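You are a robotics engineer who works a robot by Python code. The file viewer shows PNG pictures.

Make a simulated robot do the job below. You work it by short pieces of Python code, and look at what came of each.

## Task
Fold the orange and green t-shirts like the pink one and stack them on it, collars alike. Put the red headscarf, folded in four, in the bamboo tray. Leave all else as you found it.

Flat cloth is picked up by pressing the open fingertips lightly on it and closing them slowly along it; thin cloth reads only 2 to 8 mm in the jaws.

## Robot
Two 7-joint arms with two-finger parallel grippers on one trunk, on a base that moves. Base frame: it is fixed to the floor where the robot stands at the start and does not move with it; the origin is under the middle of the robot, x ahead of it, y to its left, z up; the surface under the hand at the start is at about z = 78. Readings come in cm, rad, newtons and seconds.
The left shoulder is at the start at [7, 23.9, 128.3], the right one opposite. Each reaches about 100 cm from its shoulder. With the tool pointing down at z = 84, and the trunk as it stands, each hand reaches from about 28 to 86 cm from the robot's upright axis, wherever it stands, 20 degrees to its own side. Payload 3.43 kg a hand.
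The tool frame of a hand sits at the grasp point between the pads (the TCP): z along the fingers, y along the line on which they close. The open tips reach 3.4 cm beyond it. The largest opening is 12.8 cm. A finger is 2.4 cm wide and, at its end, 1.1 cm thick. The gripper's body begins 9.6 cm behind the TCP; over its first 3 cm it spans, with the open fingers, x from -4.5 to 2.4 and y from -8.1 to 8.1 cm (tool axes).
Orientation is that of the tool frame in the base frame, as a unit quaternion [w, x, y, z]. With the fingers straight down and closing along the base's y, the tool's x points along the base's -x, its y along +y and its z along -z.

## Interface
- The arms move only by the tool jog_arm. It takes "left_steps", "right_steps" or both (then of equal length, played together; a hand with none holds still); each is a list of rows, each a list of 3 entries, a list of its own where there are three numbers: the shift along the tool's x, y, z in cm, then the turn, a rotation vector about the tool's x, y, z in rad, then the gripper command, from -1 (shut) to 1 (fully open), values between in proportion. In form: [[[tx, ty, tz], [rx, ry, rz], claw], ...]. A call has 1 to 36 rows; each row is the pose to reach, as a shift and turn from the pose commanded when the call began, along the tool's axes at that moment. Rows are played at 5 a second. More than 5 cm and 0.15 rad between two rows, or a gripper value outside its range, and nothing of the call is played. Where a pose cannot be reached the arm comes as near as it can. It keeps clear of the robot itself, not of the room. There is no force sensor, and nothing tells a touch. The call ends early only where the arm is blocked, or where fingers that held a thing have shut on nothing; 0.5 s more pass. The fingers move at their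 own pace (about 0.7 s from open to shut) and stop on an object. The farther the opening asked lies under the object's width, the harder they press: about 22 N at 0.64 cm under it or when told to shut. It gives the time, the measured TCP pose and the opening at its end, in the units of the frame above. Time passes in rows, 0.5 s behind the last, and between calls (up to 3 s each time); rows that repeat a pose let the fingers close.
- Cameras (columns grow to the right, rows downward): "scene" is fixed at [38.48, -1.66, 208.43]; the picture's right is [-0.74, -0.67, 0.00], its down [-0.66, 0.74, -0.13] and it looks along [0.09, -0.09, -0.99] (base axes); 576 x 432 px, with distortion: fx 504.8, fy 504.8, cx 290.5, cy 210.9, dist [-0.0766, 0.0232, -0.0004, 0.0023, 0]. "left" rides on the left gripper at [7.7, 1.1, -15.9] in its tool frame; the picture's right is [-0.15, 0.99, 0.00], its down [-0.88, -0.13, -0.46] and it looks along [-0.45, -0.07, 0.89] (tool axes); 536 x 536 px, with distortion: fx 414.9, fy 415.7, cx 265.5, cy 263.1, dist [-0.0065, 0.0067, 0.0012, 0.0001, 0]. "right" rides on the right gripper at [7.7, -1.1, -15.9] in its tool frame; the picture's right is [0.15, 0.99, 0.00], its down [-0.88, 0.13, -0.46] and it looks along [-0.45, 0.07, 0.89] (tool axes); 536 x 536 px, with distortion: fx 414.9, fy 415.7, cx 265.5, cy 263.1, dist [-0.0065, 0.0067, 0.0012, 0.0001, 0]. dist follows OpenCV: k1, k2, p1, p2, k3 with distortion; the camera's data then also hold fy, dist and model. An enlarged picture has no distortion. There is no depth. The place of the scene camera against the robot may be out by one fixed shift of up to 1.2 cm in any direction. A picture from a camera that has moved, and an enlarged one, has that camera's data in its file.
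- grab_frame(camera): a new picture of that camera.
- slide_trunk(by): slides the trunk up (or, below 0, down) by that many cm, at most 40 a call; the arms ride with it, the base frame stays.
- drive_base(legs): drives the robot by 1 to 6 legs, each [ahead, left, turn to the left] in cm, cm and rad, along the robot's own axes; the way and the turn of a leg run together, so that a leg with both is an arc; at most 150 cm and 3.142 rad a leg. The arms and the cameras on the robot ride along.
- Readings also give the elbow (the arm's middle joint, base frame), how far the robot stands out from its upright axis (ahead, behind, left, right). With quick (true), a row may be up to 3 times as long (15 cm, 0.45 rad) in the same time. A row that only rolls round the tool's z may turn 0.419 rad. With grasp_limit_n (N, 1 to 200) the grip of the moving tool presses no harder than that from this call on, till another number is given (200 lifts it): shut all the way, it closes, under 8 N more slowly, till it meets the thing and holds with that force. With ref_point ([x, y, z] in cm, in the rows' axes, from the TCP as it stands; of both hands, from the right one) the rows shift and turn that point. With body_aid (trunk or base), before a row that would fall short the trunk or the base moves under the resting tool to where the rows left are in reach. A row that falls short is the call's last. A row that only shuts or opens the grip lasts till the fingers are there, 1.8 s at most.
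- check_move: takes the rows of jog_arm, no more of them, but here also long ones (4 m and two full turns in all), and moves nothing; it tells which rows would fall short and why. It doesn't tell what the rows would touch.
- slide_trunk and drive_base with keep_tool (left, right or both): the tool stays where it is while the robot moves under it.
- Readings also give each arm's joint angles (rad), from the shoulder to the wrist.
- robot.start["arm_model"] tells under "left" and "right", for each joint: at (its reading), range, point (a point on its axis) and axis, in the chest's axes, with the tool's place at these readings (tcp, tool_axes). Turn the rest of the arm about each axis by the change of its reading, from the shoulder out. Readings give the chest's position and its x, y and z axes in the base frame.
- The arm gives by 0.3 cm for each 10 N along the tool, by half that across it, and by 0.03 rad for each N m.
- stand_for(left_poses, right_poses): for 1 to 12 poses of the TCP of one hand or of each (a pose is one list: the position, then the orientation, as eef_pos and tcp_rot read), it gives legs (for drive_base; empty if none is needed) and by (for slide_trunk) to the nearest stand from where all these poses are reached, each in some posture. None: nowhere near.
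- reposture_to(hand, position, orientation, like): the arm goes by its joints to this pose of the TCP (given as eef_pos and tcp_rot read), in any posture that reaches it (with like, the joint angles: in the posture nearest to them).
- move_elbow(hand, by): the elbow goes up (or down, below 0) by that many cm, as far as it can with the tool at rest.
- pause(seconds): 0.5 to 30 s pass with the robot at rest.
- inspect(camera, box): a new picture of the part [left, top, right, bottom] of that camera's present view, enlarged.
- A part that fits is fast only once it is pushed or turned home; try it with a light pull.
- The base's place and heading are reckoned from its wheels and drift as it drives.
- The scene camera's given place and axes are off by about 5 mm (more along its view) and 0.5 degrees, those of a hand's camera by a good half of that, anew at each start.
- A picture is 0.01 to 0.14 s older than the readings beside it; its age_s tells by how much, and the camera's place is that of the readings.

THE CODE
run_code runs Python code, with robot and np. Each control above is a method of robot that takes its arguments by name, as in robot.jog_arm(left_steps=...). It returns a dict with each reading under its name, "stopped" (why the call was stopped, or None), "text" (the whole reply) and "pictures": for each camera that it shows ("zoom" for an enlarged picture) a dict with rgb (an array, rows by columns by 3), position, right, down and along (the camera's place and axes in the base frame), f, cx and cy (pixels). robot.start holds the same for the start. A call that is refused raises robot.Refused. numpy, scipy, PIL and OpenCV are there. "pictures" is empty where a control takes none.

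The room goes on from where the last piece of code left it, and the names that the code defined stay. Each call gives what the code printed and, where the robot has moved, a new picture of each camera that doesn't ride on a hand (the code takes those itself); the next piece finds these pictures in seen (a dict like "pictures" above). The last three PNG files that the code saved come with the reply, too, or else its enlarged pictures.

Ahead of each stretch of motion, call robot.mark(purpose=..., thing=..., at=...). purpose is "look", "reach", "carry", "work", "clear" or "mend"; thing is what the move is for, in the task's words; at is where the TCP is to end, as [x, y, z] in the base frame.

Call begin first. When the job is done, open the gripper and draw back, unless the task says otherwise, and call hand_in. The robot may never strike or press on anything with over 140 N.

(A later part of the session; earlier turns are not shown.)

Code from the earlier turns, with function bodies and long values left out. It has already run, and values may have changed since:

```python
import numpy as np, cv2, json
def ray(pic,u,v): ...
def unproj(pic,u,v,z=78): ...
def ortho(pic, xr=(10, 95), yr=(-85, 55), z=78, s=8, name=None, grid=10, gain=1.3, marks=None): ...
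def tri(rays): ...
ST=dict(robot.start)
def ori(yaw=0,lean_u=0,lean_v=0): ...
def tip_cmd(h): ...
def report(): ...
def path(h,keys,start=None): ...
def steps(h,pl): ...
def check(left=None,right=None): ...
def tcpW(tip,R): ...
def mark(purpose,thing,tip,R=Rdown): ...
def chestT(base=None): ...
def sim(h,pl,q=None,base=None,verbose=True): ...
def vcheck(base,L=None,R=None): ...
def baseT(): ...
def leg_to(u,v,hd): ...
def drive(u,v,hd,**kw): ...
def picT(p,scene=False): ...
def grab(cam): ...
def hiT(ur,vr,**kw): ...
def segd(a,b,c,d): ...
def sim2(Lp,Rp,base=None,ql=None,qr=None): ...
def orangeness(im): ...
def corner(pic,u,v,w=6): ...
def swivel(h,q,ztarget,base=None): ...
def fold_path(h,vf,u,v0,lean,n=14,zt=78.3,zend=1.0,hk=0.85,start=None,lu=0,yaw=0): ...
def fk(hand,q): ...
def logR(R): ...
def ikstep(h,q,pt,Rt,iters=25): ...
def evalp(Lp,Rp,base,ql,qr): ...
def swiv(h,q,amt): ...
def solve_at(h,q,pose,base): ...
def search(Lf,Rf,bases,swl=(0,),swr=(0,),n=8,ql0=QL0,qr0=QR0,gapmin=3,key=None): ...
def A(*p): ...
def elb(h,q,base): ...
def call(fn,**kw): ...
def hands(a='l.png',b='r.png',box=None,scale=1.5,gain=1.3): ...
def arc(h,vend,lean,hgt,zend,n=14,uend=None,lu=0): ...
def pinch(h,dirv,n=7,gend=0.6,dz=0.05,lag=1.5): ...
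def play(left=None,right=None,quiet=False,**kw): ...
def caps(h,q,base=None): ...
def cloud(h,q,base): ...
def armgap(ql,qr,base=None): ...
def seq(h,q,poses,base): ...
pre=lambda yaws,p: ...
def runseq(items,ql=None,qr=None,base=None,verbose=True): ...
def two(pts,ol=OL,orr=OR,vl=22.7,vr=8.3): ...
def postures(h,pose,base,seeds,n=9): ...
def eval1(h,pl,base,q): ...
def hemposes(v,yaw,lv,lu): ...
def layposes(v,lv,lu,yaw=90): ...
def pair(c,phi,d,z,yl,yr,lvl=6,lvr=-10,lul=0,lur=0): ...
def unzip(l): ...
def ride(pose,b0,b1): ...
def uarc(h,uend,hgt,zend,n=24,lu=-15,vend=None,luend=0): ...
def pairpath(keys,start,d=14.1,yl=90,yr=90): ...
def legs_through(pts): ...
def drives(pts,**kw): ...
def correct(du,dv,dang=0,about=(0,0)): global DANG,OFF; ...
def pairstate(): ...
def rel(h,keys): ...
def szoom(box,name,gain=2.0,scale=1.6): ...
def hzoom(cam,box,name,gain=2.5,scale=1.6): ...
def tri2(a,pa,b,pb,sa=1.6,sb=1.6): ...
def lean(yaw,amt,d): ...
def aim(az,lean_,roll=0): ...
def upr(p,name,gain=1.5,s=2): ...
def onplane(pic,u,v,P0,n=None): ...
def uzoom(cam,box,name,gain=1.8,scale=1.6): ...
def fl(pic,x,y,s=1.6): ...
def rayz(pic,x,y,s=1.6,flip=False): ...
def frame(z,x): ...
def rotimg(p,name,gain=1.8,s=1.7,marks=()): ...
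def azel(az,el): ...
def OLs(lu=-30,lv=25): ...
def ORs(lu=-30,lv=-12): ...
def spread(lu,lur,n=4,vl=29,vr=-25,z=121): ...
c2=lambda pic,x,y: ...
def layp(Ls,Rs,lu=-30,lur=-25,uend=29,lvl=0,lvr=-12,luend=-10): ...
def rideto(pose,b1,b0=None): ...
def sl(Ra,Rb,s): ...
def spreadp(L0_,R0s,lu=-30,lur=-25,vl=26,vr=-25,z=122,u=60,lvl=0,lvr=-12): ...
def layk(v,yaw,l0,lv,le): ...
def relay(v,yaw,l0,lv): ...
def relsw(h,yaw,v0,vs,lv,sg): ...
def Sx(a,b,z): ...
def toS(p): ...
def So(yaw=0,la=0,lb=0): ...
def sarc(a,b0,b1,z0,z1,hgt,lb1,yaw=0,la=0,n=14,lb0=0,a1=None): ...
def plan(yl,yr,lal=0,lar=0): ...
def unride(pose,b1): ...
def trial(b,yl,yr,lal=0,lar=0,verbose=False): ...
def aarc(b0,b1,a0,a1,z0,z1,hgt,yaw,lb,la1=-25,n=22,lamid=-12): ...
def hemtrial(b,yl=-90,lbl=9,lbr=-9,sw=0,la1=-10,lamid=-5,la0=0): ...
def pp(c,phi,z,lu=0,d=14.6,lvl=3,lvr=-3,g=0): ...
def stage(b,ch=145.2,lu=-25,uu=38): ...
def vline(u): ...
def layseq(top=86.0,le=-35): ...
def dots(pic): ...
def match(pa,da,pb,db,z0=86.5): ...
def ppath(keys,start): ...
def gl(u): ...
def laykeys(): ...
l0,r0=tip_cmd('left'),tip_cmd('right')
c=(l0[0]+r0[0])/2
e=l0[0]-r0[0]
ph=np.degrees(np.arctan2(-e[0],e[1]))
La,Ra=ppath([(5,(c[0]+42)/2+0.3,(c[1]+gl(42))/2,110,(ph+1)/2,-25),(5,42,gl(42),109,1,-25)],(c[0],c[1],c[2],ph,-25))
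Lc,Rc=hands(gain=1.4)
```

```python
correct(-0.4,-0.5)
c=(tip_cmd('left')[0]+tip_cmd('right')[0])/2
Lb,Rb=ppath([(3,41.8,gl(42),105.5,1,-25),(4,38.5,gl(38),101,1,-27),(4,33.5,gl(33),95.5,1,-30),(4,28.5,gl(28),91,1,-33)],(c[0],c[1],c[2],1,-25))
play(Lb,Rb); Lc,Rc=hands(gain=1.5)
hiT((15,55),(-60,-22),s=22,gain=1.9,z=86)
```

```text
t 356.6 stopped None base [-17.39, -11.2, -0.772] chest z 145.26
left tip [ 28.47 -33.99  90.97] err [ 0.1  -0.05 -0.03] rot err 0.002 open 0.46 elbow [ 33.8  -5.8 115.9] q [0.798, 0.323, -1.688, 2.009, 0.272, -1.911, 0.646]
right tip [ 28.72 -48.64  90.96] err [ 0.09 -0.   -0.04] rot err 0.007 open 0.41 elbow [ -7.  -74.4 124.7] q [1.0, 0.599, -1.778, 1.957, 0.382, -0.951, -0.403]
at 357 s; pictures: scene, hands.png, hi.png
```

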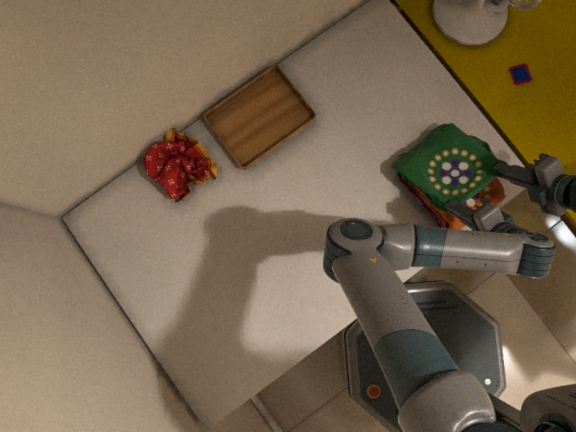

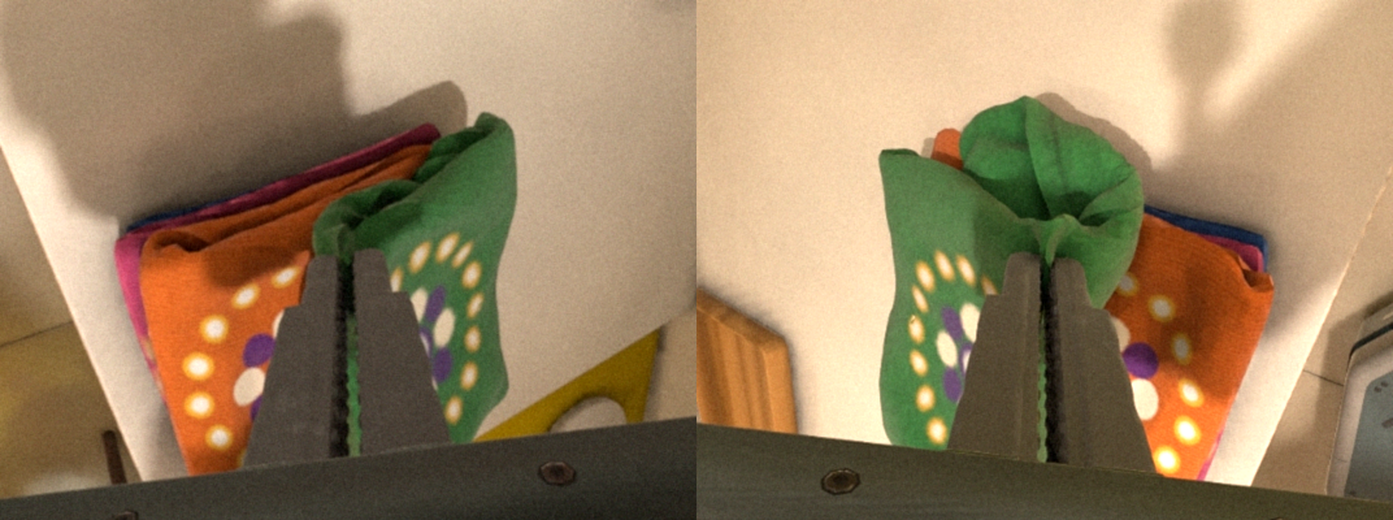

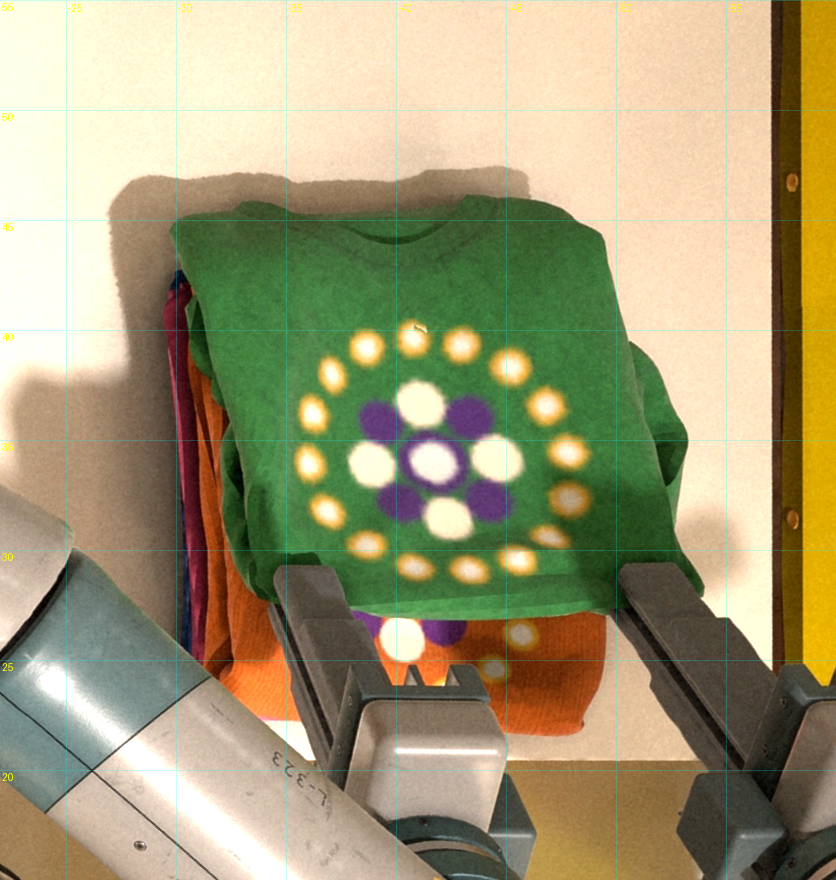

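```python
c=(tip_cmd('left')[0]+tip_cmd('right')[0])/2
Lb,Rb=ppath([(4,33,gl(33),98,1,-30),(4,40,gl(38),106,1,-27),(4,46.5,gl(46),108.5,1,-25)],(c[0],c[1],c[2],1,-33))
print(runseq([('move',Lb,Rb)])[0]); check(Lb,Rb)
mark('mend','green t-shirt',Lb[-1][0],Lb[-1][1])
play(Lb,Rb); Lc,Rc=hands(gain=1.5)
ZL=hzoom('left',[90,90,350,380],'a.png',gain=2.0)
ZR=hzoom('right',[210,90,470,380],'b.png',gain=2.0)
```

```text
move {'ev': -1.0, 'err': 0.003, 'gap': 6.3, 'q4': 1.53} L [ 45.2  -1.  140. ] [ 1.44  0.58 -1.76  1.98  0.95 -1.53  0.48] R [  7.9 -69.  138.6] [ 1.41  0.28 -1.68  1.53  1.16 -1.05 -0.79]
{'ev': -1.0, 'err': 0.003, 'gap': 6.3, 'q4': 1.53}
every row is in reach {'left': (2.99, 0.014), 'right': (2.99, 0.014)}
t 360.3 stopped None base [-17.39, -11.2, -0.772] chest z 145.25
left tip [ 46.37 -33.59 108.45] err [-0.    0.04 -0.05] rot err 0.006 open 0.46 elbow [ 44.6  -0.  134. ] q [1.258, 0.59, -1.518, 2.018, 0.852, -1.703, 0.394]
right tip [ 46.6  -48.24 108.44] err [-0.03  0.08 -0.06] rot err 0.004 open 0.41 elbow [  7.9 -69.8 138.2] q [1.408, 0.302, -1.662, 1.587, 1.126, -1.077, -0.75]
at 362 s; pictures: scene, hands.png, a.png, b.png
```

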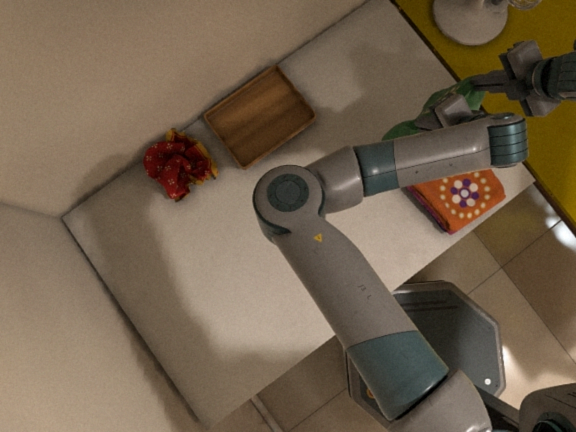

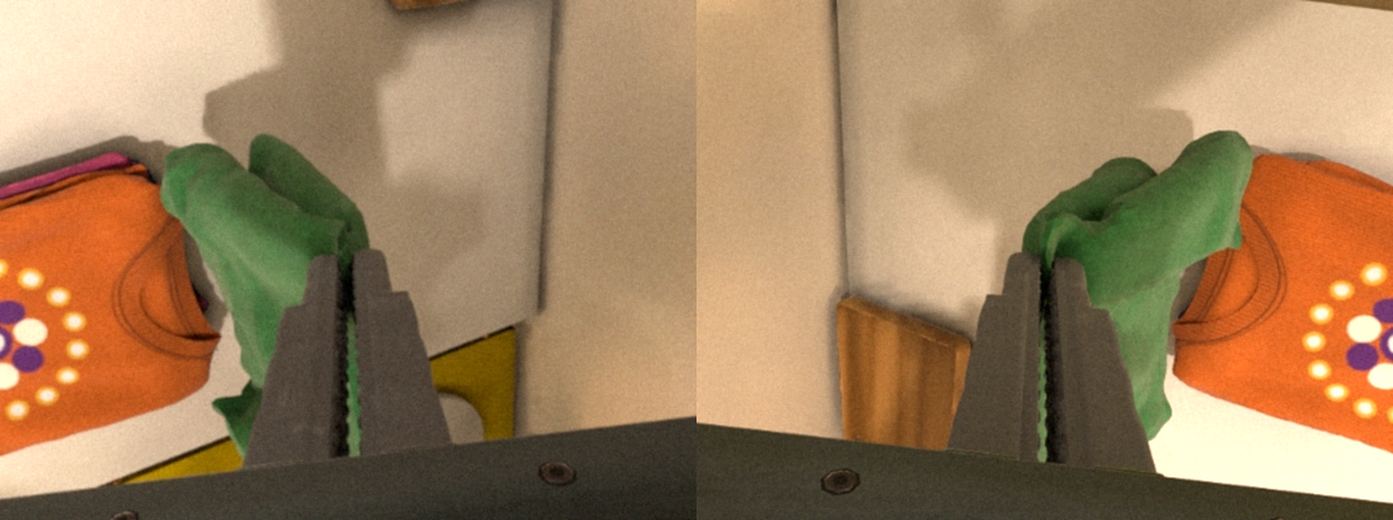

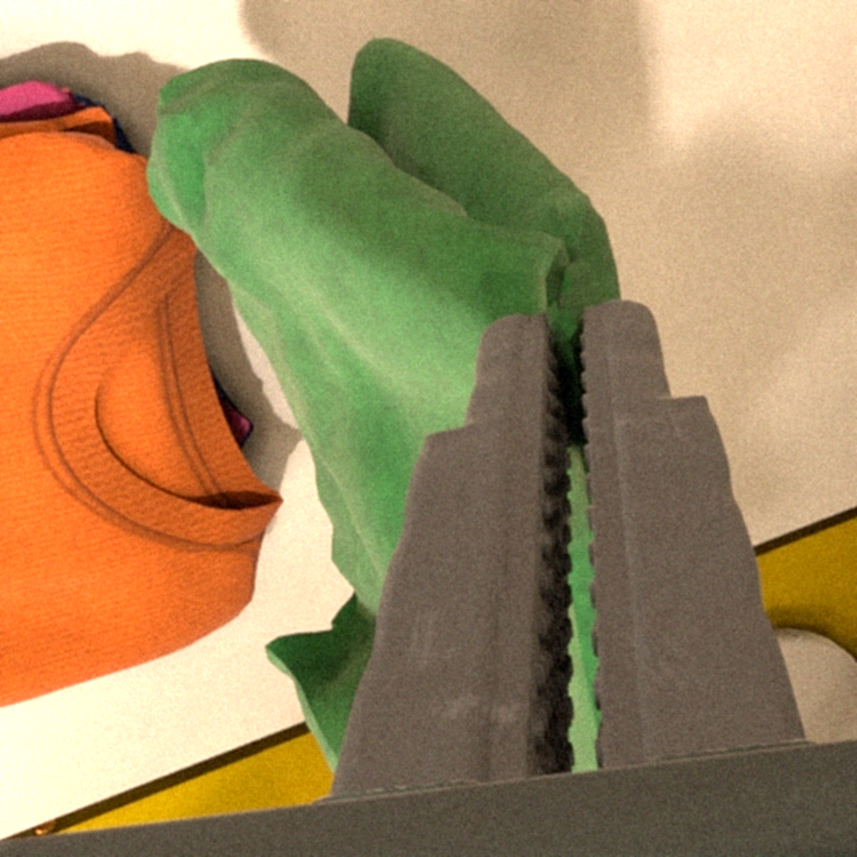

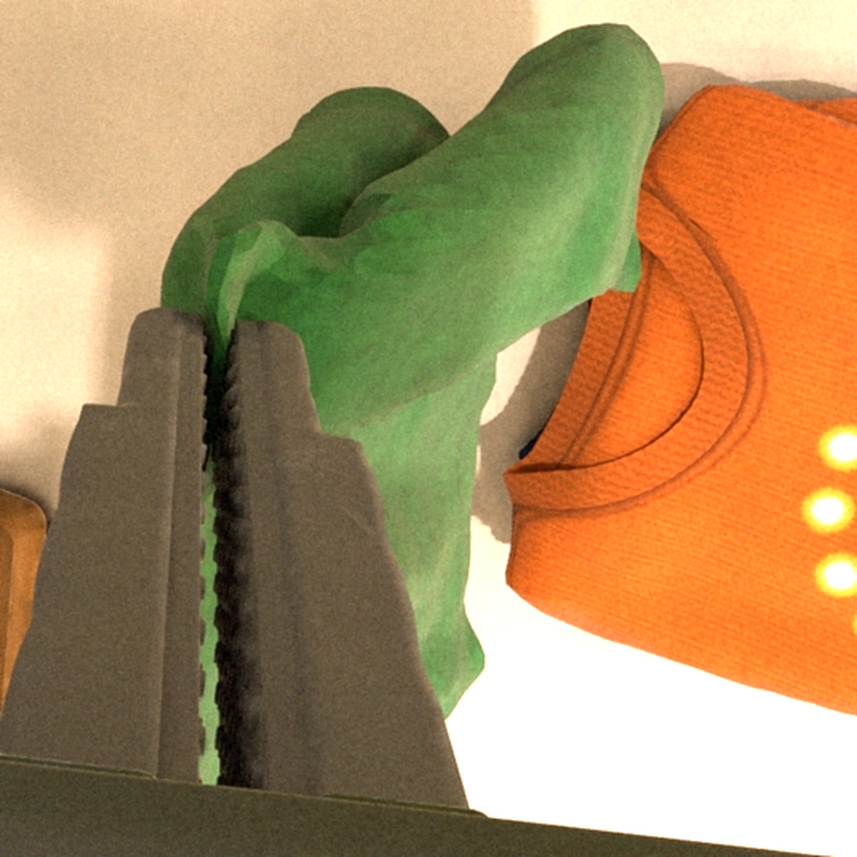

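```python
print('R tip',tri2(ZL,(268,648),ZR,(637,290)))
print('R tip2',tri2(ZL,(333,630),ZR,(610,288)))
print('L tip',tri2(ZL,(150,185),ZR,(483,655)))
print('orange neck R',tri2(ZL,(281,498),ZR,(640,190)), 'neck L',tri2(ZL,(185,225),ZR,(505,472)))
print('front collar',tri2(ZL,(95,410),ZR,(703,365)))
for nm,pic,pts_ in (('R',ZR,[(600,25),(660,90),(637,290),(497,355),(475,470),(370,88)]),('L',ZL,[(230,60),(160,90),(150,185),(232,285),(318,470),(380,40)])):
    for p in pts_: print(nm,p,[unproj(pic,p[0]/1.6,p[1]/1.6,z)[:2] for z in (88,90.5,93)])
ZS=szoom([375,70,500,170],'c.png',gain=2.4)
```

```text
R tip (array([ 41.78, -47.22,  91.29]), [0.27, 0.27])
R tip2 (array([ 43.16, -47.12,  91.77]), [0.99, 0.99])
L tip (array([ 42.65, -32.64,  88.94]), [0.1, 0.1])
orange neck R (array([ 44.09, -47.47,  80.67]), [1.02, 1.02]) neck L (array([ 44.45, -35.88,  80.98]), [0.13, 0.13])
front collar (array([ 39.25, -41.99,  79.97]), [0.19, 0.19])
R (600, 25) [array([ 44.97, -53.19]), array([ 44.62, -53.46]), array([ 44.27, -53.72])]
R (660, 90) [array([ 42.86, -51.89]), array([ 42.65, -52.24]), array([ 42.44, -52.59])]
R (637, 290) [array([ 41.69, -46.29]), array([ 41.55, -47.01]), array([ 41.42, -47.72])]
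R (497, 355) [array([ 45.15, -43.03]), array([ 44.79, -43.97]), array([ 44.43, -44.9 ])]
R (475, 470) [array([ 44.78, -38.91]), array([ 44.45, -40.11]), array([ 44.11, -41.31])]
R (370, 88) [array([ 51.17, -50.08]), array([ 50.42, -50.55]), array([ 49.66, -51.02])]
L (230, 60) [array([ 45.99, -29.9 ]), array([ 45.54, -29.58]), array([ 45.08, -29.26])]
L (160, 90) [array([ 43.85, -30.33]), array([ 43.53, -29.98]), array([ 43.22, -29.63])]
L (150, 185) [array([ 42.85, -32.83]), array([ 42.6 , -32.32]), array([ 42.36, -31.8 ])]
L (232, 285) [array([ 44.39, -36.3 ]), array([ 44.04, -35.55]), array([ 43.7 , -34.81])]
L (318, 470) [array([ 45.59, -43.22]), array([ 45.16, -42.02]), array([ 44.74, -40.82])]
L (380, 40) [array([ 50.53, -30.15]), array([ 49.78, -29.82]), array([ 49.03, -29.48])]
at 362 s; pictures: c.png
```

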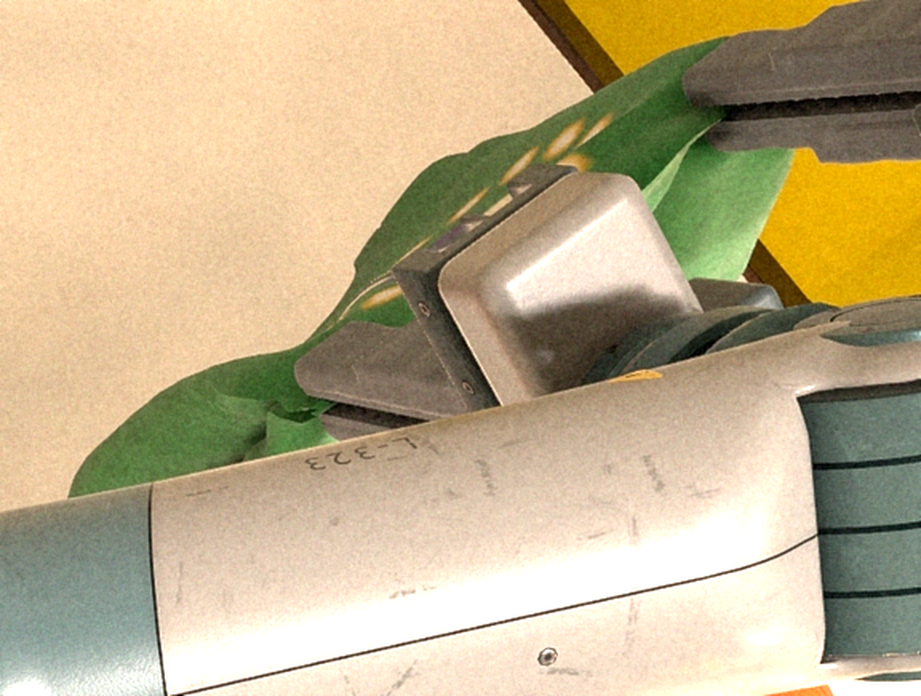

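```python
def backkeys(v): return [(5,24,v,101,0,-8),(3,24.5,v,96,0,-5),(4,29,v,90,0,0),(4,35,v,84,0,0),(3,38,v,80.0,0,0)]
for b in [(-20,-18,0),(-16,-18,0),(-16,-14,-5),(-16,-20,8),(-12,-18,0),(-20,-15,-10),(-15.2,-15.4,0)]:
    l0=rideto(tip_cmd('left'),b);r0=rideto(tip_cmd('right'),b); c=(l0[0]+r0[0])/2; s0=(c[0],c[1],108.5,1+b[2]-baseT()[2],-25)
    La,Ra=ppath([(5,36,-5,106,s0[3]/3,-18)]+backkeys(-4),s0)
    m,ql,qr=evalp(La,Ra,b+(145.2,),ST['left_joint angles'],ST['right_joint angles']); print(b,c,m,ql,qr,elb('right',qr,b+(145.2,)))
```

```text
(-20, -18, 0) [ 45.94  -6.53 108.5 ] {'ev': 36.7, 'err': 0.049, 'gap': 6.3, 'q4': 1.0} [ 0.79  0.55 -1.32  1.35  1.   -1.22 -0.77] [ 1.    0.01 -1.74  1.    1.18 -1.1  -0.45] [ 22.4 -38.9 122. ]
(-16, -18, 0) [ 49.94  -6.53 108.5 ] {'ev': 34.7, 'err': 0.161, 'gap': 6.0, 'q4': 1.17} [ 0.52  0.51 -0.92  1.49  0.76 -1.44 -0.86] [ 0.99  0.06 -1.76  1.17  1.11 -1.12 -0.31] [ 26.2 -41.  121.4]
(-16, -14, -5) [ 50.69  -8.32 108.5 ] {'ev': 35.2, 'err': 0.225, 'gap': 5.5, 'q4': 1.17} [ 0.5   0.56 -0.95  1.55  0.77 -1.42 -0.74] [ 1.    0.04 -1.78  1.17  1.12 -1.12 -0.38] [ 24.2 -40.  121.6]
(-16, -20, 8) [ 47.7    0.53 108.5 ] {'ev': 35.4, 'err': 0.08, 'gap': 6.3, 'q4': 1.27} [ 0.66  0.43 -1.1   1.37  0.82 -1.39 -0.92] [ 0.99  0.18 -1.74  1.27  1.08 -1.12 -0.19] [ 29.5 -42.1 121.5]
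(-12, -18, 0) [ 53.94  -6.53 108.5 ] {'ev': 33.6, 'err': 0.304, 'gap': 5.0, 'q4': 1.31} [ 0.43  0.55 -0.89  1.62  0.72 -1.47 -0.81] [ 0.98  0.09 -1.79  1.31  1.04 -1.14 -0.18] [ 29.8 -42.5 120.8]
(-20, -15, -10) [ 46.93 -15.16 108.5 ] {'ev': 35.6, 'err': 0.167, 'gap': 6.1, 'q4': 0.83} [ 0.44  0.58 -0.77  1.49  0.75 -1.44 -0.83] [ 0.98 -0.16 -1.73  0.83  1.19 -1.11 -0.63] [ 18.  -35.7 121.7]
(-15.2, -15.4, 0) [ 50.74  -3.93 108.5 ] {'ev': 35.1, 'err': 0.167, 'gap': 5.8, 'q4': 1.26} [ 0.55  0.51 -1.02  1.51  0.77 -1.42 -0.78] [ 0.99  0.12 -1.77  1.26  1.09 -1.12 -0.28] [ 27.  -41.3 121.5]
at 362 s; pictures: none, as the robot has not moved
```

```python
def backkeys(v): return [(5,25,v,102,0,-22),(3,19.5,v,98,0,-22),(3,22,v,94,0,-18),(4,28.5,v,89,0,-10),(4,35,v,83.5,0,-3),(3,37.8,v,80.0,0,0)]
for b in [(-22,-19,4),(-20,-19,8),(-24,-17,4),(-20,-17,10),(-18,-19,12)]:
    l0=rideto(tip_cmd('left'),b);r0=rideto(tip_cmd('right'),b); c=(l0[0]+r0[0])/2; s0=(c[0],c[1],108.5,1+b[2]-baseT()[2],-25)
    La,Ra=ppath([(4,36,-4,106,s0[3]/2,-24)]+backkeys(-4),s0)
    m,ql,qr=evalp(La,Ra,b+(145.2,),ST['left_joint angles'],ST['right_joint angles']); print(b,c,m,ql,qr,elb('right',qr,b+(145.2,)))
```

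```text
(-22, -19, 4) [ 42.98  -2.96 108.5 ] {'ev': 36.8, 'err': 0.141, 'gap': 6.4, 'q4': 0.98} [ 0.53  0.24 -0.6   1.2   0.52 -1.54 -1.21] [ 1.01  0.05 -1.72  0.98  1.2  -1.09 -0.45] [ 22.2 -38.7 122.3]
(-20, -19, 8) [ 43.7    1.53 108.5 ] {'ev': 36.2, 'err': 0.17, 'gap': 6.3, 'q4': 1.15} [ 0.54  0.21 -0.67  1.21  0.53 -1.54 -1.19] [ 1.03  0.16 -1.77  1.15  1.18 -1.07 -0.3 ] [ 26.3 -40.4 122.8]
(-24, -17, 4) [ 40.98  -0.96 108.5 ] {'ev': 37.2, 'err': 0.113, 'gap': 6.3, 'q4': 0.93} [ 0.61  0.22 -0.71  1.11  0.59 -1.48 -1.16] [ 1.02  0.06 -1.71  0.93  1.23 -1.08 -0.53] [ 20.4 -37.2 122.6]
(-20, -17, 10) [ 42.95   5.74 108.5 ] {'ev': 37.1, 'err': 0.141, 'gap': 6.3, 'q4': 1.17} [ 0.59  0.18 -0.79  1.17  0.57 -1.5  -1.14] [ 1.04  0.25 -1.78  1.24  1.17 -1.05 -0.26] [ 27.4 -40.6 123.3]
(-18, -19, 12) [ 44.12   5.93 108.5 ] {'ev': 36.2, 'err': 0.168, 'gap': 6.3, 'q4': 1.23} [ 0.55  0.18 -0.75  1.23  0.54 -1.53 -1.17] [ 1.09  0.25 -1.9   1.3   1.2  -0.99 -0.13] [ 31.1 -40.7 124.9]
at 362 s; pictures: none, as the robot has not moved
```

```python
for b in [(-28,-17,8,145.2),(-30,-15,8,145.2),(-27,-19,12,145.2),(-22,-19,8,152),(-26,-14,10,145.2),(-26,-19,8,148)]:
  for lu in (-22,-10):
    def bk(v): return [(5,25,v,102,0,lu),(3,20.5,v,98,0,lu),(3,22.5,v,94,0,lu*.8),(4,28.5,v,89,0,lu*.5),(4,35,v,83.5,0,-3),(3,37.8,v,80.0,0,0)]
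    l0=rideto(tip_cmd('left'),b);r0=rideto(tip_cmd('right'),b); c=(l0[0]+r0[0])/2; s0=(c[0],c[1],108.5+b[3]-145.2,1+b[2]-baseT()[2],-25)
    La,Ra=ppath([(4,32,-4,106,s0[3]/2,-24)]+bk(-5),s0)
    m,ql,qr=evalp(La,Ra,b,ST['left_joint angles'],ST['right_joint angles']); print(b,lu,c,m,ql,qr)
print(robot.start.get('text','')[:1500])
```

```text
(-28, -17, 8, 145.2) -22 [ 35.7    3.53 108.5 ] {'ev': 36.2, 'err': 0.003, 'gap': 6.4, 'q4': 0.75} [ 1.04  0.16 -1.66  0.75  1.36 -1.06 -1.05] [ 1.03  0.11 -1.67  0.83  1.29 -1.06 -0.63]
(-28, -17, 8, 145.2) -10 [ 35.7    3.53 108.5 ] {'ev': 35.1, 'err': 0.003, 'gap': 6.4, 'q4': 0.75} [ 1.03  0.16 -1.63  0.75  1.33 -1.07 -1.05] [ 1.02  0.12 -1.66  0.83  1.28 -1.07 -0.63]
(-30, -15, 8, 145.2) -22 [ 33.7    5.53 108.5 ] {'ev': 36.2, 'err': 0.003, 'gap': 6.4, 'q4': 0.55} [ 1.04  0.04 -1.63  0.55  1.39 -1.06 -1.16] [ 1.03  0.12 -1.66  0.76  1.32 -1.05 -0.72]
(-30, -15, 8, 145.2) -10 [ 33.7    5.53 108.5 ] {'ev': 35.1, 'err': 0.003, 'gap': 6.4, 'q4': 0.55} [ 1.03  0.04 -1.59  0.55  1.36 -1.07 -1.16] [ 1.03  0.12 -1.65  0.76  1.32 -1.06 -0.72]
(-27, -19, 12, 145.2) -22 [ 35.12   5.93 108.5 ] {'ev': 35.6, 'err': 0.003, 'gap': 6.4, 'q4': 0.7} [ 1.04  0.1  -1.67  0.7   1.37 -1.06 -1.11] [ 1.02  0.2  -1.67  0.95  1.25 -1.06 -0.51]
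(-27, -19, 12, 145.2) -10 [ 35.12   5.93 108.5 ] {'ev': 34.4, 'err': 0.003, 'gap': 6.4, 'q4': 0.7} [ 1.03  0.1  -1.63  0.7   1.34 -1.07 -1.12] [ 1.02  0.19 -1.66  0.94  1.25 -1.07 -0.52]
(-22, -19, 8, 152) -22 [ 41.7    1.53 108.5 ] {'ev': 35.8, 'err': 0.003, 'gap': 6.4, 'q4': 0.81} [ 0.97  0.23 -1.8   0.85  1.37 -0.91 -0.97] [ 0.91  0.07 -1.69  0.81  1.19 -0.98 -0.54]
(-22, -19, 8, 152) -10 [ 41.7    1.53 108.5 ] {'ev': 35.0, 'err': 0.003, 'gap': 6.4, 'q4': 0.81} [ 0.95  0.23 -1.75  0.85  1.32 -0.93 -0.97] [ 0.9   0.07 -1.68  0.81  1.17 -0.99 -0.55]
(-26, -14, 10, 145.2) -22 [ 36.95   8.74 108.5 ] {'ev': 36.9, 'err': 0.003, 'gap': 6.4, 'q4': 0.82} [ 1.04  0.11 -1.69  0.82  1.32 -1.06 -0.96] [ 1.03  0.27 -1.7   1.07  1.24 -1.05 -0.49]
(-26, -14, 10, 145.2) -10 [ 36.95   8.74 108.5 ] {'ev': 36.1, 'err': 0.003, 'gap': 6.4, 'q4': 0.82} [ 1.02  0.11 -1.65  0.82  1.29 -1.08 -0.96] [ 1.02  0.28 -1.69  1.07  1.23 -1.05 -0.5 ]
(-26, -19, 8, 148) -22 [ 37.7    1.53 108.5 ] {'ev': 35.8, 'err': 0.003, 'gap': 6.4, 'q4': 0.77} [ 1.01  0.2  -1.71  0.78  1.38 -1.   -1.05] [ 0.98  0.06 -1.67  0.77  1.25 -1.03 -0.62]
(-26, -19, 8, 148) -10 [ 37.7    1.53 108.5 ] {'ev': 34.7, 'err': 0.003, 'gap': 6.4, 'q4': 0.77} [ 1.    0.2  -1.67  0.78  1.34 -1.01 -1.05] [ 0.97  0.06 -1.66  0.77  1.24 -1.04 -0.62]
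time_s: 0.0
left_eef_pos: [71.17, 12.39, 97.33]
left_tcp_rot: [-0.001, 0.0, 1.0, 0.001]
left_opening: 12.8
left_joint angles: [1.035, 0.195, -0.707, 1.3, 0.777, -2.018, 0.672]
left_elbow: [44.8, 30.2, 108.7]
right_eef_pos: [43.56, -28.83, 100.54]
right_tcp_rot: [-0.001, 0.0, 1.0, 0.001]
right_opening: 12.8
right_joint angles: [1.14, 1.038, -1.169, 2.347, -1.71, 1.737, -1.888]
right_elbow: [29.6, -59.3, 119.19]
trunk travel left (down, up): [-76.3, 17.7]
robot x, y, heading: [0.26, -0.01, 0.003]
stands out: [77.0, 30.0, 38.0, 67.0]
chest position: [0.53, -0.14, 128.23]
chest axes: [[1.0, 0.0, -0.0041], [0.0, 1.0, 0.0011], [0.0041, -0.0011, 1.0]]
at 362 s; pictures: none, as the robot has not moved
```

```python
mark('mend','green t-shirt',A(37.8,2.3,80),ori(-90,0,3))
drive(-27,-18,10)
l0,r0=tip_cmd('left'),tip_cmd('right'); c=(l0[0]+r0[0])/2; e=l0[0]-r0[0]; ph=np.degrees(np.arctan2(-e[0],e[1])); print(c,ph)
La,Ra=ppath([(5,30,-1.5,105.5,ph/2,-20),(5,23,-4.5,102,0,-14),(3,20.3,-4.5,97.5,0,-12),(3,22.5,-4.5,94.5,0,-10),(4,28.5,-4.5,90.5,0,-6),(4,34.5,-4.5,85.5,0,-3),(3,37.5,-4.5,80.5,0,0)],(c[0],c[1],c[2],ph,-25))
m=runseq([('move',La,Ra)])[0]; print(steps('left',La),m)
if m['ev']<37 and m['err']<0.05:
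    play(La,Ra); Lc,Rc=hands(gain=1.5); hiT((10,48),(-22,14),s=24,gain=2.2,z=80)
```

```text
t 364.6 stopped None base [-28.77, -10.55, -0.052] chest z 145.25
left tip [ 31.16   9.31 108.49] err [0. 0. 0.] rot err 0.0 open 0.43 elbow [  7.8  33.6 134. ] q [1.258, 0.593, -1.515, 2.019, 0.857, -1.696, 0.391]
right tip [ 41.01  -1.59 108.49] err [0. 0. 0.] rot err 0.0 open 0.35 elbow [ 26.  -43.2 138.2] q [1.408, 0.302, -1.662, 1.585, 1.126, -1.079, -0.752]
baseT [-26.8 -17.7   9.4]
[ 36.08   3.86 108.49] 42.117113478097274
move {'ev': 35.9, 'err': 0.003, 'gap': 6.4, 'q4': 0.84} L [ 11.   18.  123.4] [ 1.03  0.19 -1.64  0.84  1.31 -1.08 -1.01] R [ 20.2 -37.7 123.2] [ 1.03  0.16 -1.68  0.94  1.25 -1.07 -0.53]
(2.03, 0.1) {'ev': 35.9, 'err': 0.003, 'gap': 6.4, 'q4': 0.84}
t 371.4 stopped None base [-28.77, -10.55, -0.053] chest z 145.26
left tip [37.58  2.79 80.55] err [ 0.08 -0.06  0.05] rot err 0.003 open 0.41 elbow [ 10.9  19.  123.2] q [1.026, 0.223, -1.609, 0.911, 1.269, -1.098, -0.974]
right tip [ 37.58 -11.86  80.51] err [ 0.08 -0.01  0.01] rot err 0.001 open 0.35 elbow [ 20.4 -38.5 123.1] q [1.033, 0.171, -1.672, 0.986, 1.23, -1.086, -0.497]
at 371 s; pictures: scene, hands.png, hi.png
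```

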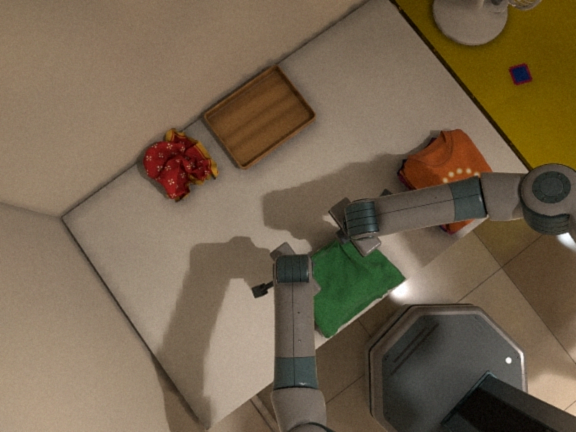

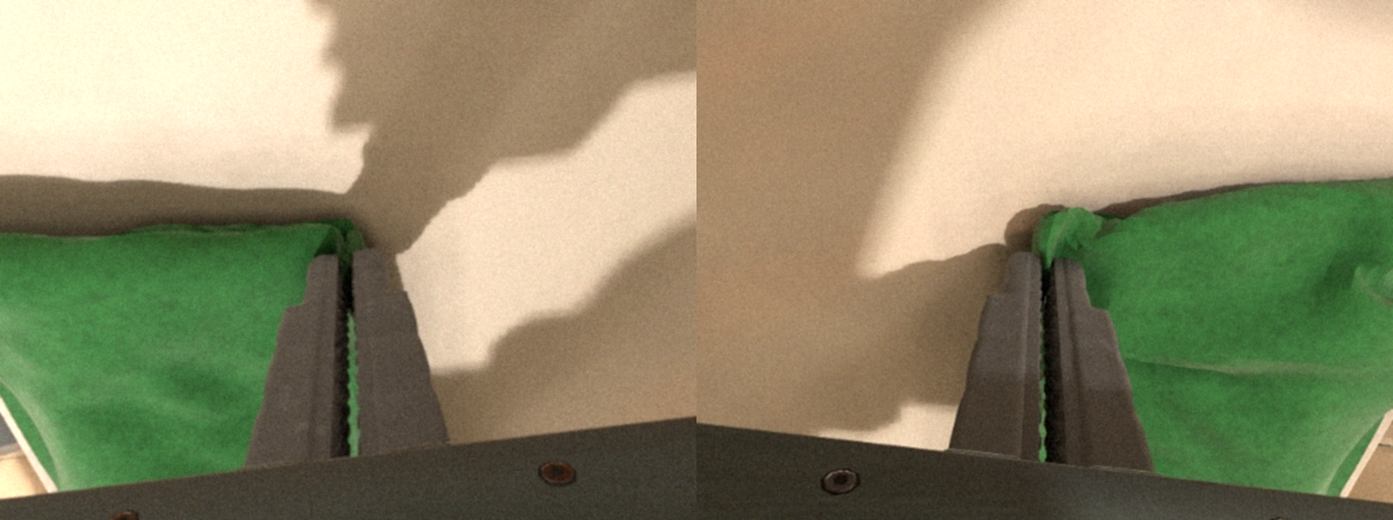

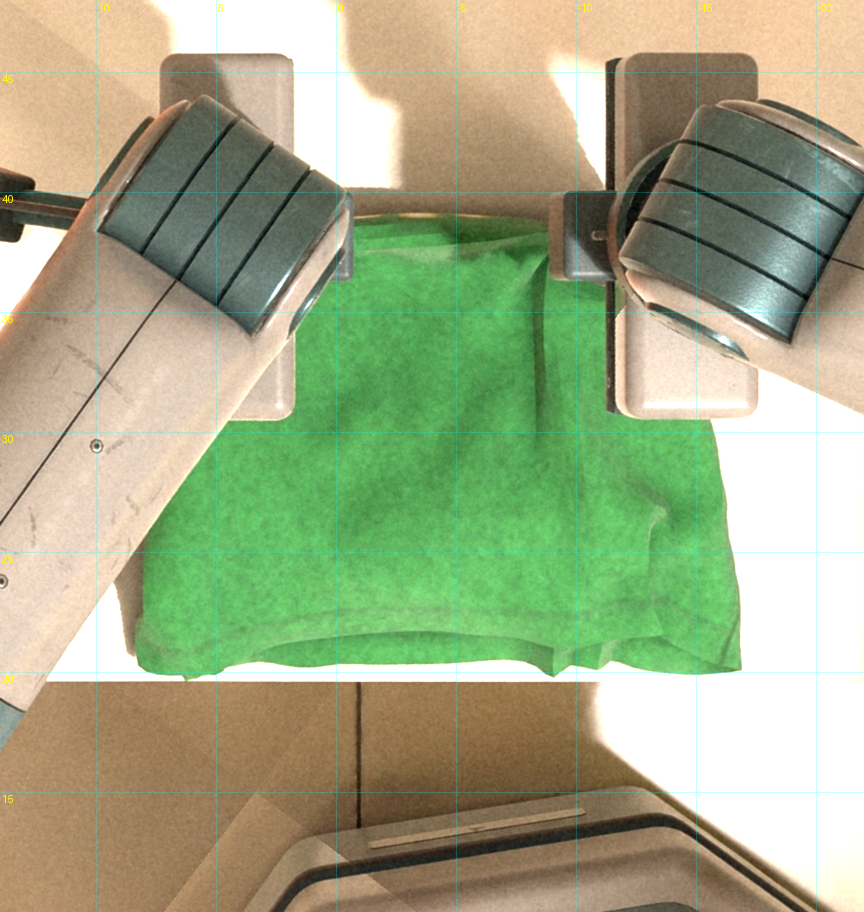

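```python
l0,r0=tip_cmd('left'),tip_cmd('right')
Lp=path('left',[(2,A(37.9,2.85,79.6),None,0),(4,A(39.3,2.85,79.8),None,2.6),(2,A(41,2.9,81.5),None,3.4),(4,A(40,6,90),None,3.6)])
Rp=path('right',[(2,A(37.9,-11.85,79.6),None,0),(4,A(39.3,-11.85,79.8),None,2.6),(2,A(41,-11.9,81.5),None,3.4),(4,A(40,-15,90),None,3.6)])
print(runseq([('move',Lp,Rp)])[0])
mark('clear','green t-shirt',A(40,6,90),l0[1])
play(Lp,Rp); Lc,Rc=hands(gain=1.6); hiT((12,46),(-22,14),s=26,gain=2.4,z=80)
```

```text
move {'ev': 22.6, 'err': 0.002, 'gap': 6.4, 'q4': 0.6} L [ 11.9  22.6 128.2] [ 1.15  0.3  -1.57  1.01  1.33 -1.23 -0.99] R [ 22.8 -43.2 128.4] [ 1.15  0.3  -1.63  1.17  1.29 -1.21 -0.48]
{'ev': 22.6, 'err': 0.002, 'gap': 6.4, 'q4': 0.6}
t 374.3 stopped None base [-28.78, -10.55, -0.053] chest z 145.18
left tip [40.08  5.95 90.06] err [ 0.08 -0.05  0.06] rot err 0.003 open 3.43 elbow [ 12.1  23.4 128.7] q [1.164, 0.323, -1.595, 1.065, 1.34, -1.222, -0.955]
right tip [ 40.14 -15.03  90.05] err [ 0.14 -0.03  0.05] rot err 0.001 open 3.43 elbow [ 23.1 -44.  128.5] q [1.164, 0.307, -1.637, 1.211, 1.281, -1.213, -0.454]
at 374 s; pictures: scene, hands.png, hi.png
```

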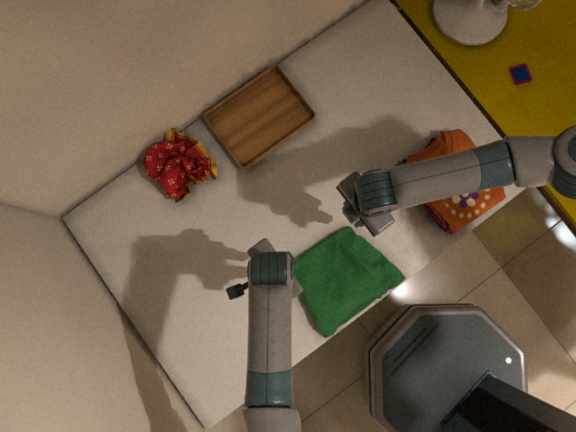

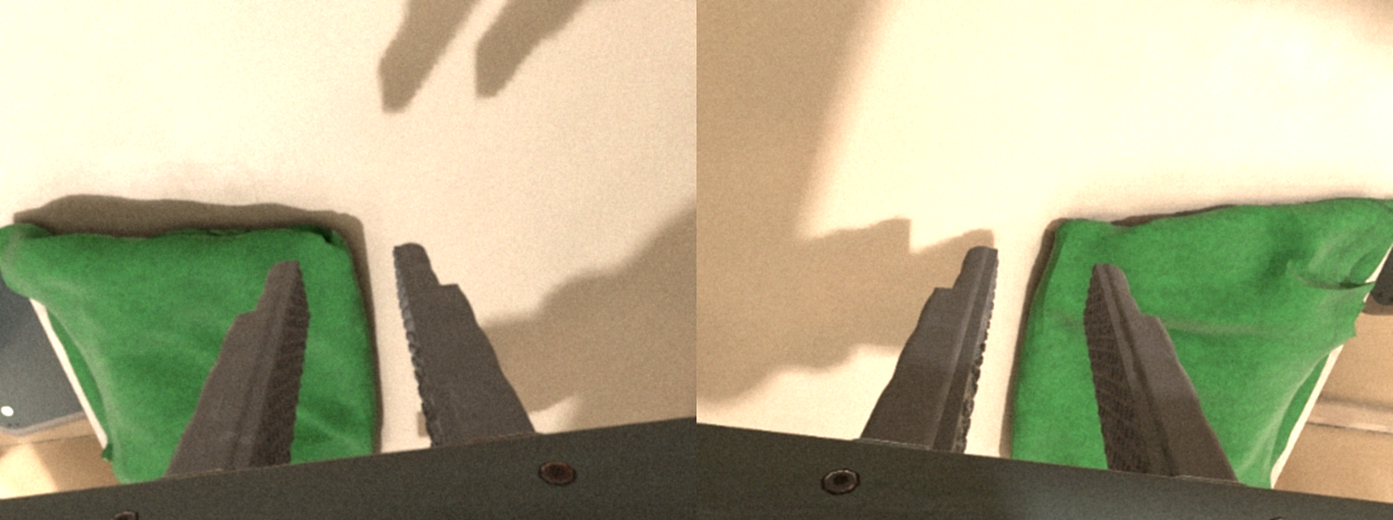

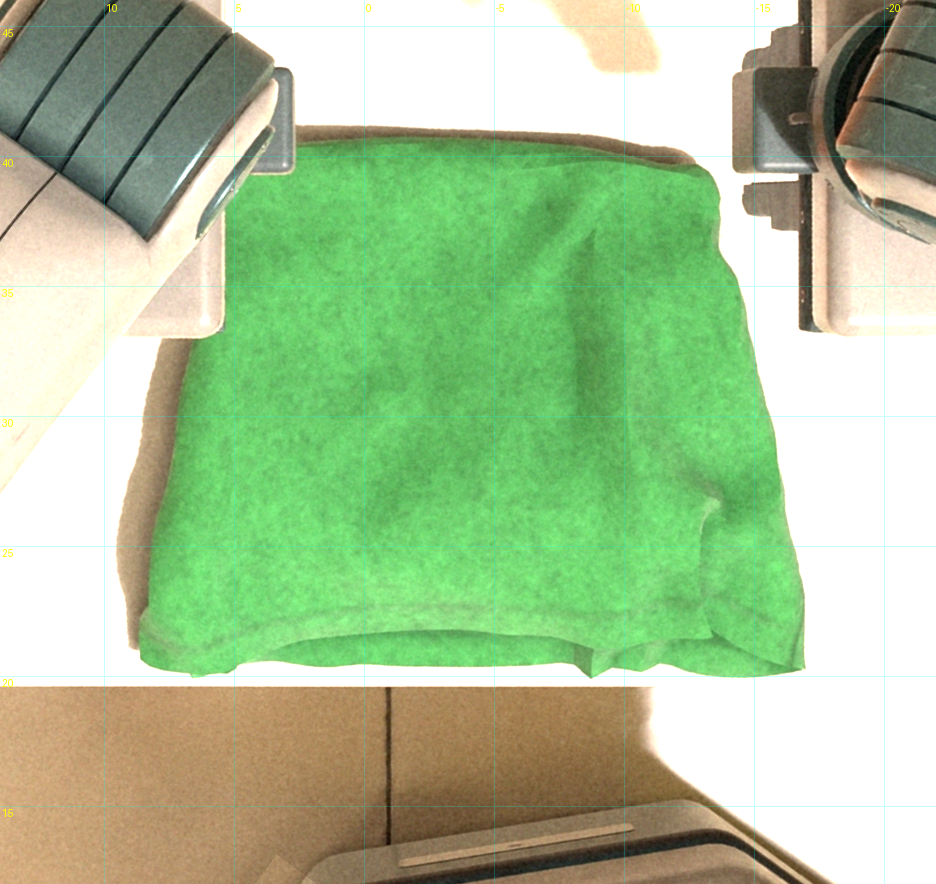

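```python
hiT((16,32),(-20,-4),s=56,gain=2.8,tile=50,z=80,name='a.png',grid=2)
hiT((16,32),(-4,12),s=56,gain=2.8,tile=50,z=80,name='b.png',grid=2)
ZR=hzoom('right',[400,120,536,400],'c.png',gain=2.4)
```

```text
at 374 s; pictures: a.png, b.png, c.png
```

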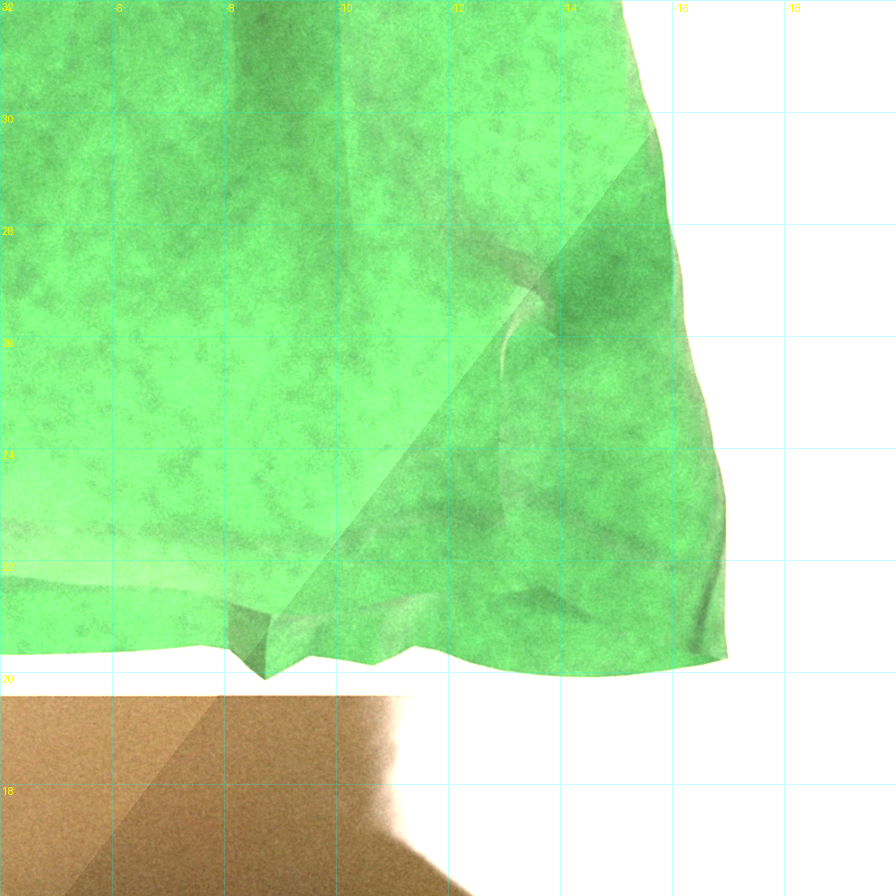

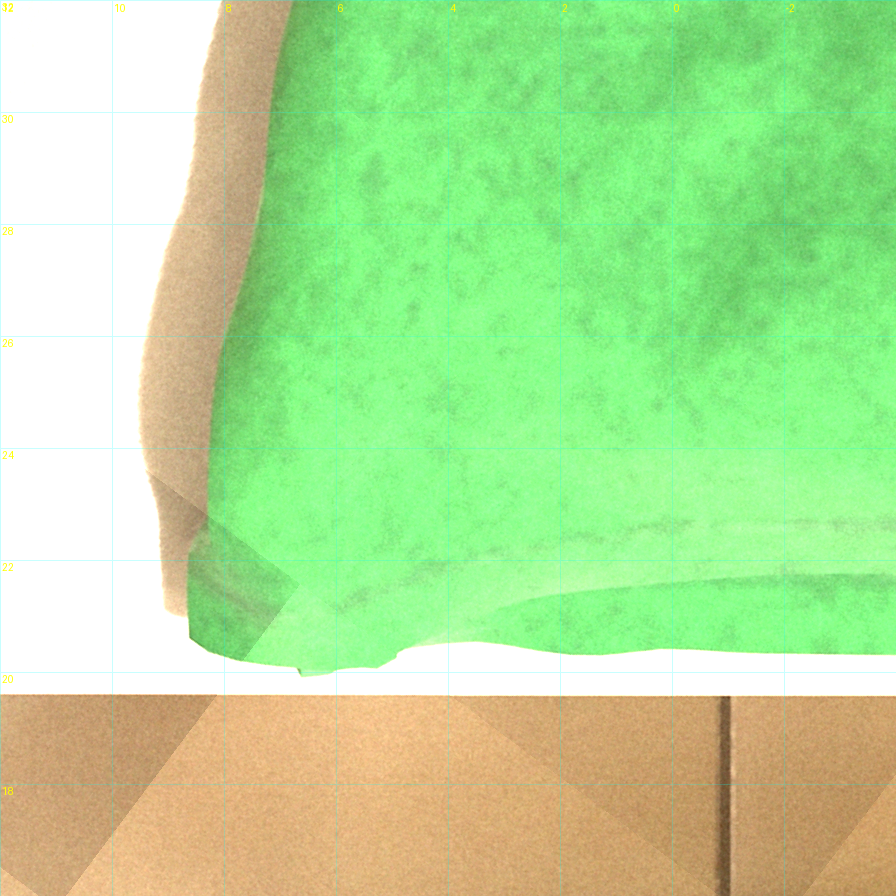

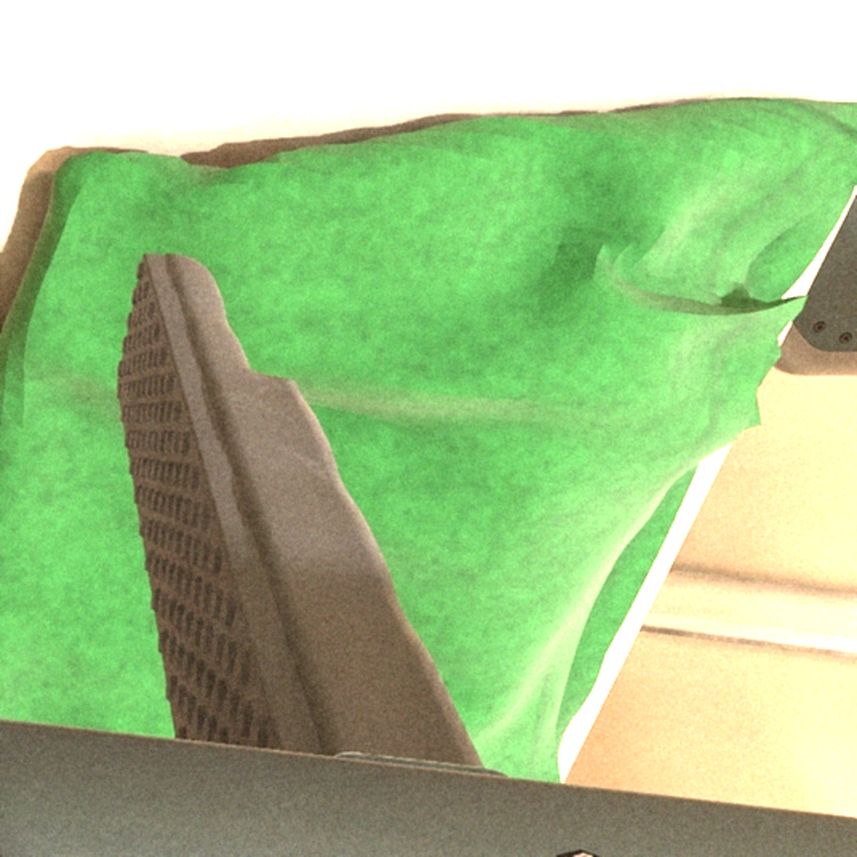

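```python
Lp=path('left',[(6,A(26,7,91),ori(-90,-22,2),4.5),(6,A(15.5,7.3,85),ori(-90,-45,0),5)])
Rp=path('right',[(6,A(26,-15.5,91),ori(90,-22,-2),4.5),(6,A(15.5,-15.7,85),ori(90,-45,0),5)])
m=runseq([('move',Lp,Rp)])[0]; print(m,steps('left',Lp))
mark('mend','green t-shirt',A(15.5,7.3,85),ori(-90,-45,0))
if m['ev']<37 and m['err']<0.05:
    play(Lp,Rp); Lc,Rc=hands(gain=1.8)
```

```text
move {'ev': 38.0, 'err': 0.032, 'gap': 13.0, 'q4': 1.24} L [-10.4  37.4 118.1] [ 0.62  0.77 -1.79  2.05 -0.34 -1.21  0.13] R [ 16.8 -39.6 118.3] [ 0.93  0.17 -2.25  1.92  0.09 -1.76  0.8 ]
{'ev': 38.0, 'err': 0.032, 'gap': 13.0, 'q4': 1.24} (2.84, 0.067)
at 374 s; pictures: none, as the robot has not moved
```

```python
print(runseq([('sw','left',-0.9),('move',Lp,Rp)])[0])
call('move_elbow',hand='left',by=-9)
Lp=path('left',[(6,A(26,7,91),ori(-90,-22,0),4.5),(6,A(16,7.3,85),ori(-90,-42,-3),5)])
Rp=path('right',[(6,A(26,-15.5,91),ori(90,-22,-2),4.5),(6,A(16,-15.7,85),ori(90,-42,-3),5)])
m=runseq([('move',Lp,Rp)])[0]; print(m,steps('left',Lp))
if m['ev']<36.5 and m['err']<0.05:
    play(Lp,Rp); Lc,Rc=hands(gain=1.8)
```

```text
sw {'ev': 19.5, 'err': 0.001, 'gap': 12.7, 'q4': 1.01} L [  8.1  20.4 120.4] [ 0.9   0.25 -0.97  1.06  0.87 -1.52 -1.11] R [ 22.9 -43.7 128.7] [ 1.16  0.31 -1.64  1.21  1.28 -1.21 -0.45]
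move {'ev': 33.9, 'err': 0.032, 'gap': 13.0, 'q4': 1.24} L [-24.3  33.2 111. ] [ 0.07  0.71 -1.05  2.05 -0.31 -1.05 -0.4 ] R [ 16.8 -39.6 118.3] [ 0.93  0.17 -2.25  1.92  0.09 -1.76  0.8 ]
{'ev': 33.9, 'err': 0.032, 'gap': 12.7, 'q4': 1.01}
t 375.9 stopped None base [-28.77, -10.55, -0.053] chest z 145.22
left tip [40.07  5.91 90.05] err [0. 0. 0.] rot err 0.0 open 3.43 elbow [  8.3  19.7 119.9] q [0.881, 0.236, -0.935, 1.061, 0.84, -1.541, -1.127]
right tip [ 40.12 -15.08  90.  ] err [0. 0. 0.] rot err 0.0 open 3.43 elbow [ 23.1 -43.9 128.5] q [1.162, 0.307, -1.637, 1.21, 1.283, -1.215, -0.456]
move {'ev': 32.8, 'err': 0.0, 'gap': 12.9, 'q4': 1.24} L [-22.5  32.4 110.5] [ 0.12  0.68 -1.07  2.05 -0.26 -1.15 -0.45] R [ 14.3 -44.6 115.7] [ 0.82  0.29 -2.08  1.96 -0.03 -1.72  0.62]
{'ev': 32.8, 'err': 0.0, 'gap': 12.9, 'q4': 1.24} (2.89, 0.066)
t 378.9 stopped None base [-28.77, -10.55, -0.053] chest z 145.27
left tip [16.07  7.44 84.77] err [ 0.07  0.14 -0.23] rot err 0.004 open 5.13 elbow [-23.3  32.1 110.5] q [0.087, 0.677, -1.037, 2.054, -0.271, -1.136, -0.459]
right tip [ 16.01 -15.57  84.99] err [ 0.01  0.13 -0.01] rot err 0.004 open 5.13 elbow [ 14.  -44.8 115.2] q [0.808, 0.284, -2.065, 1.963, -0.04, -1.731, 0.607]
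at 379 s; pictures: scene, hands.png
```

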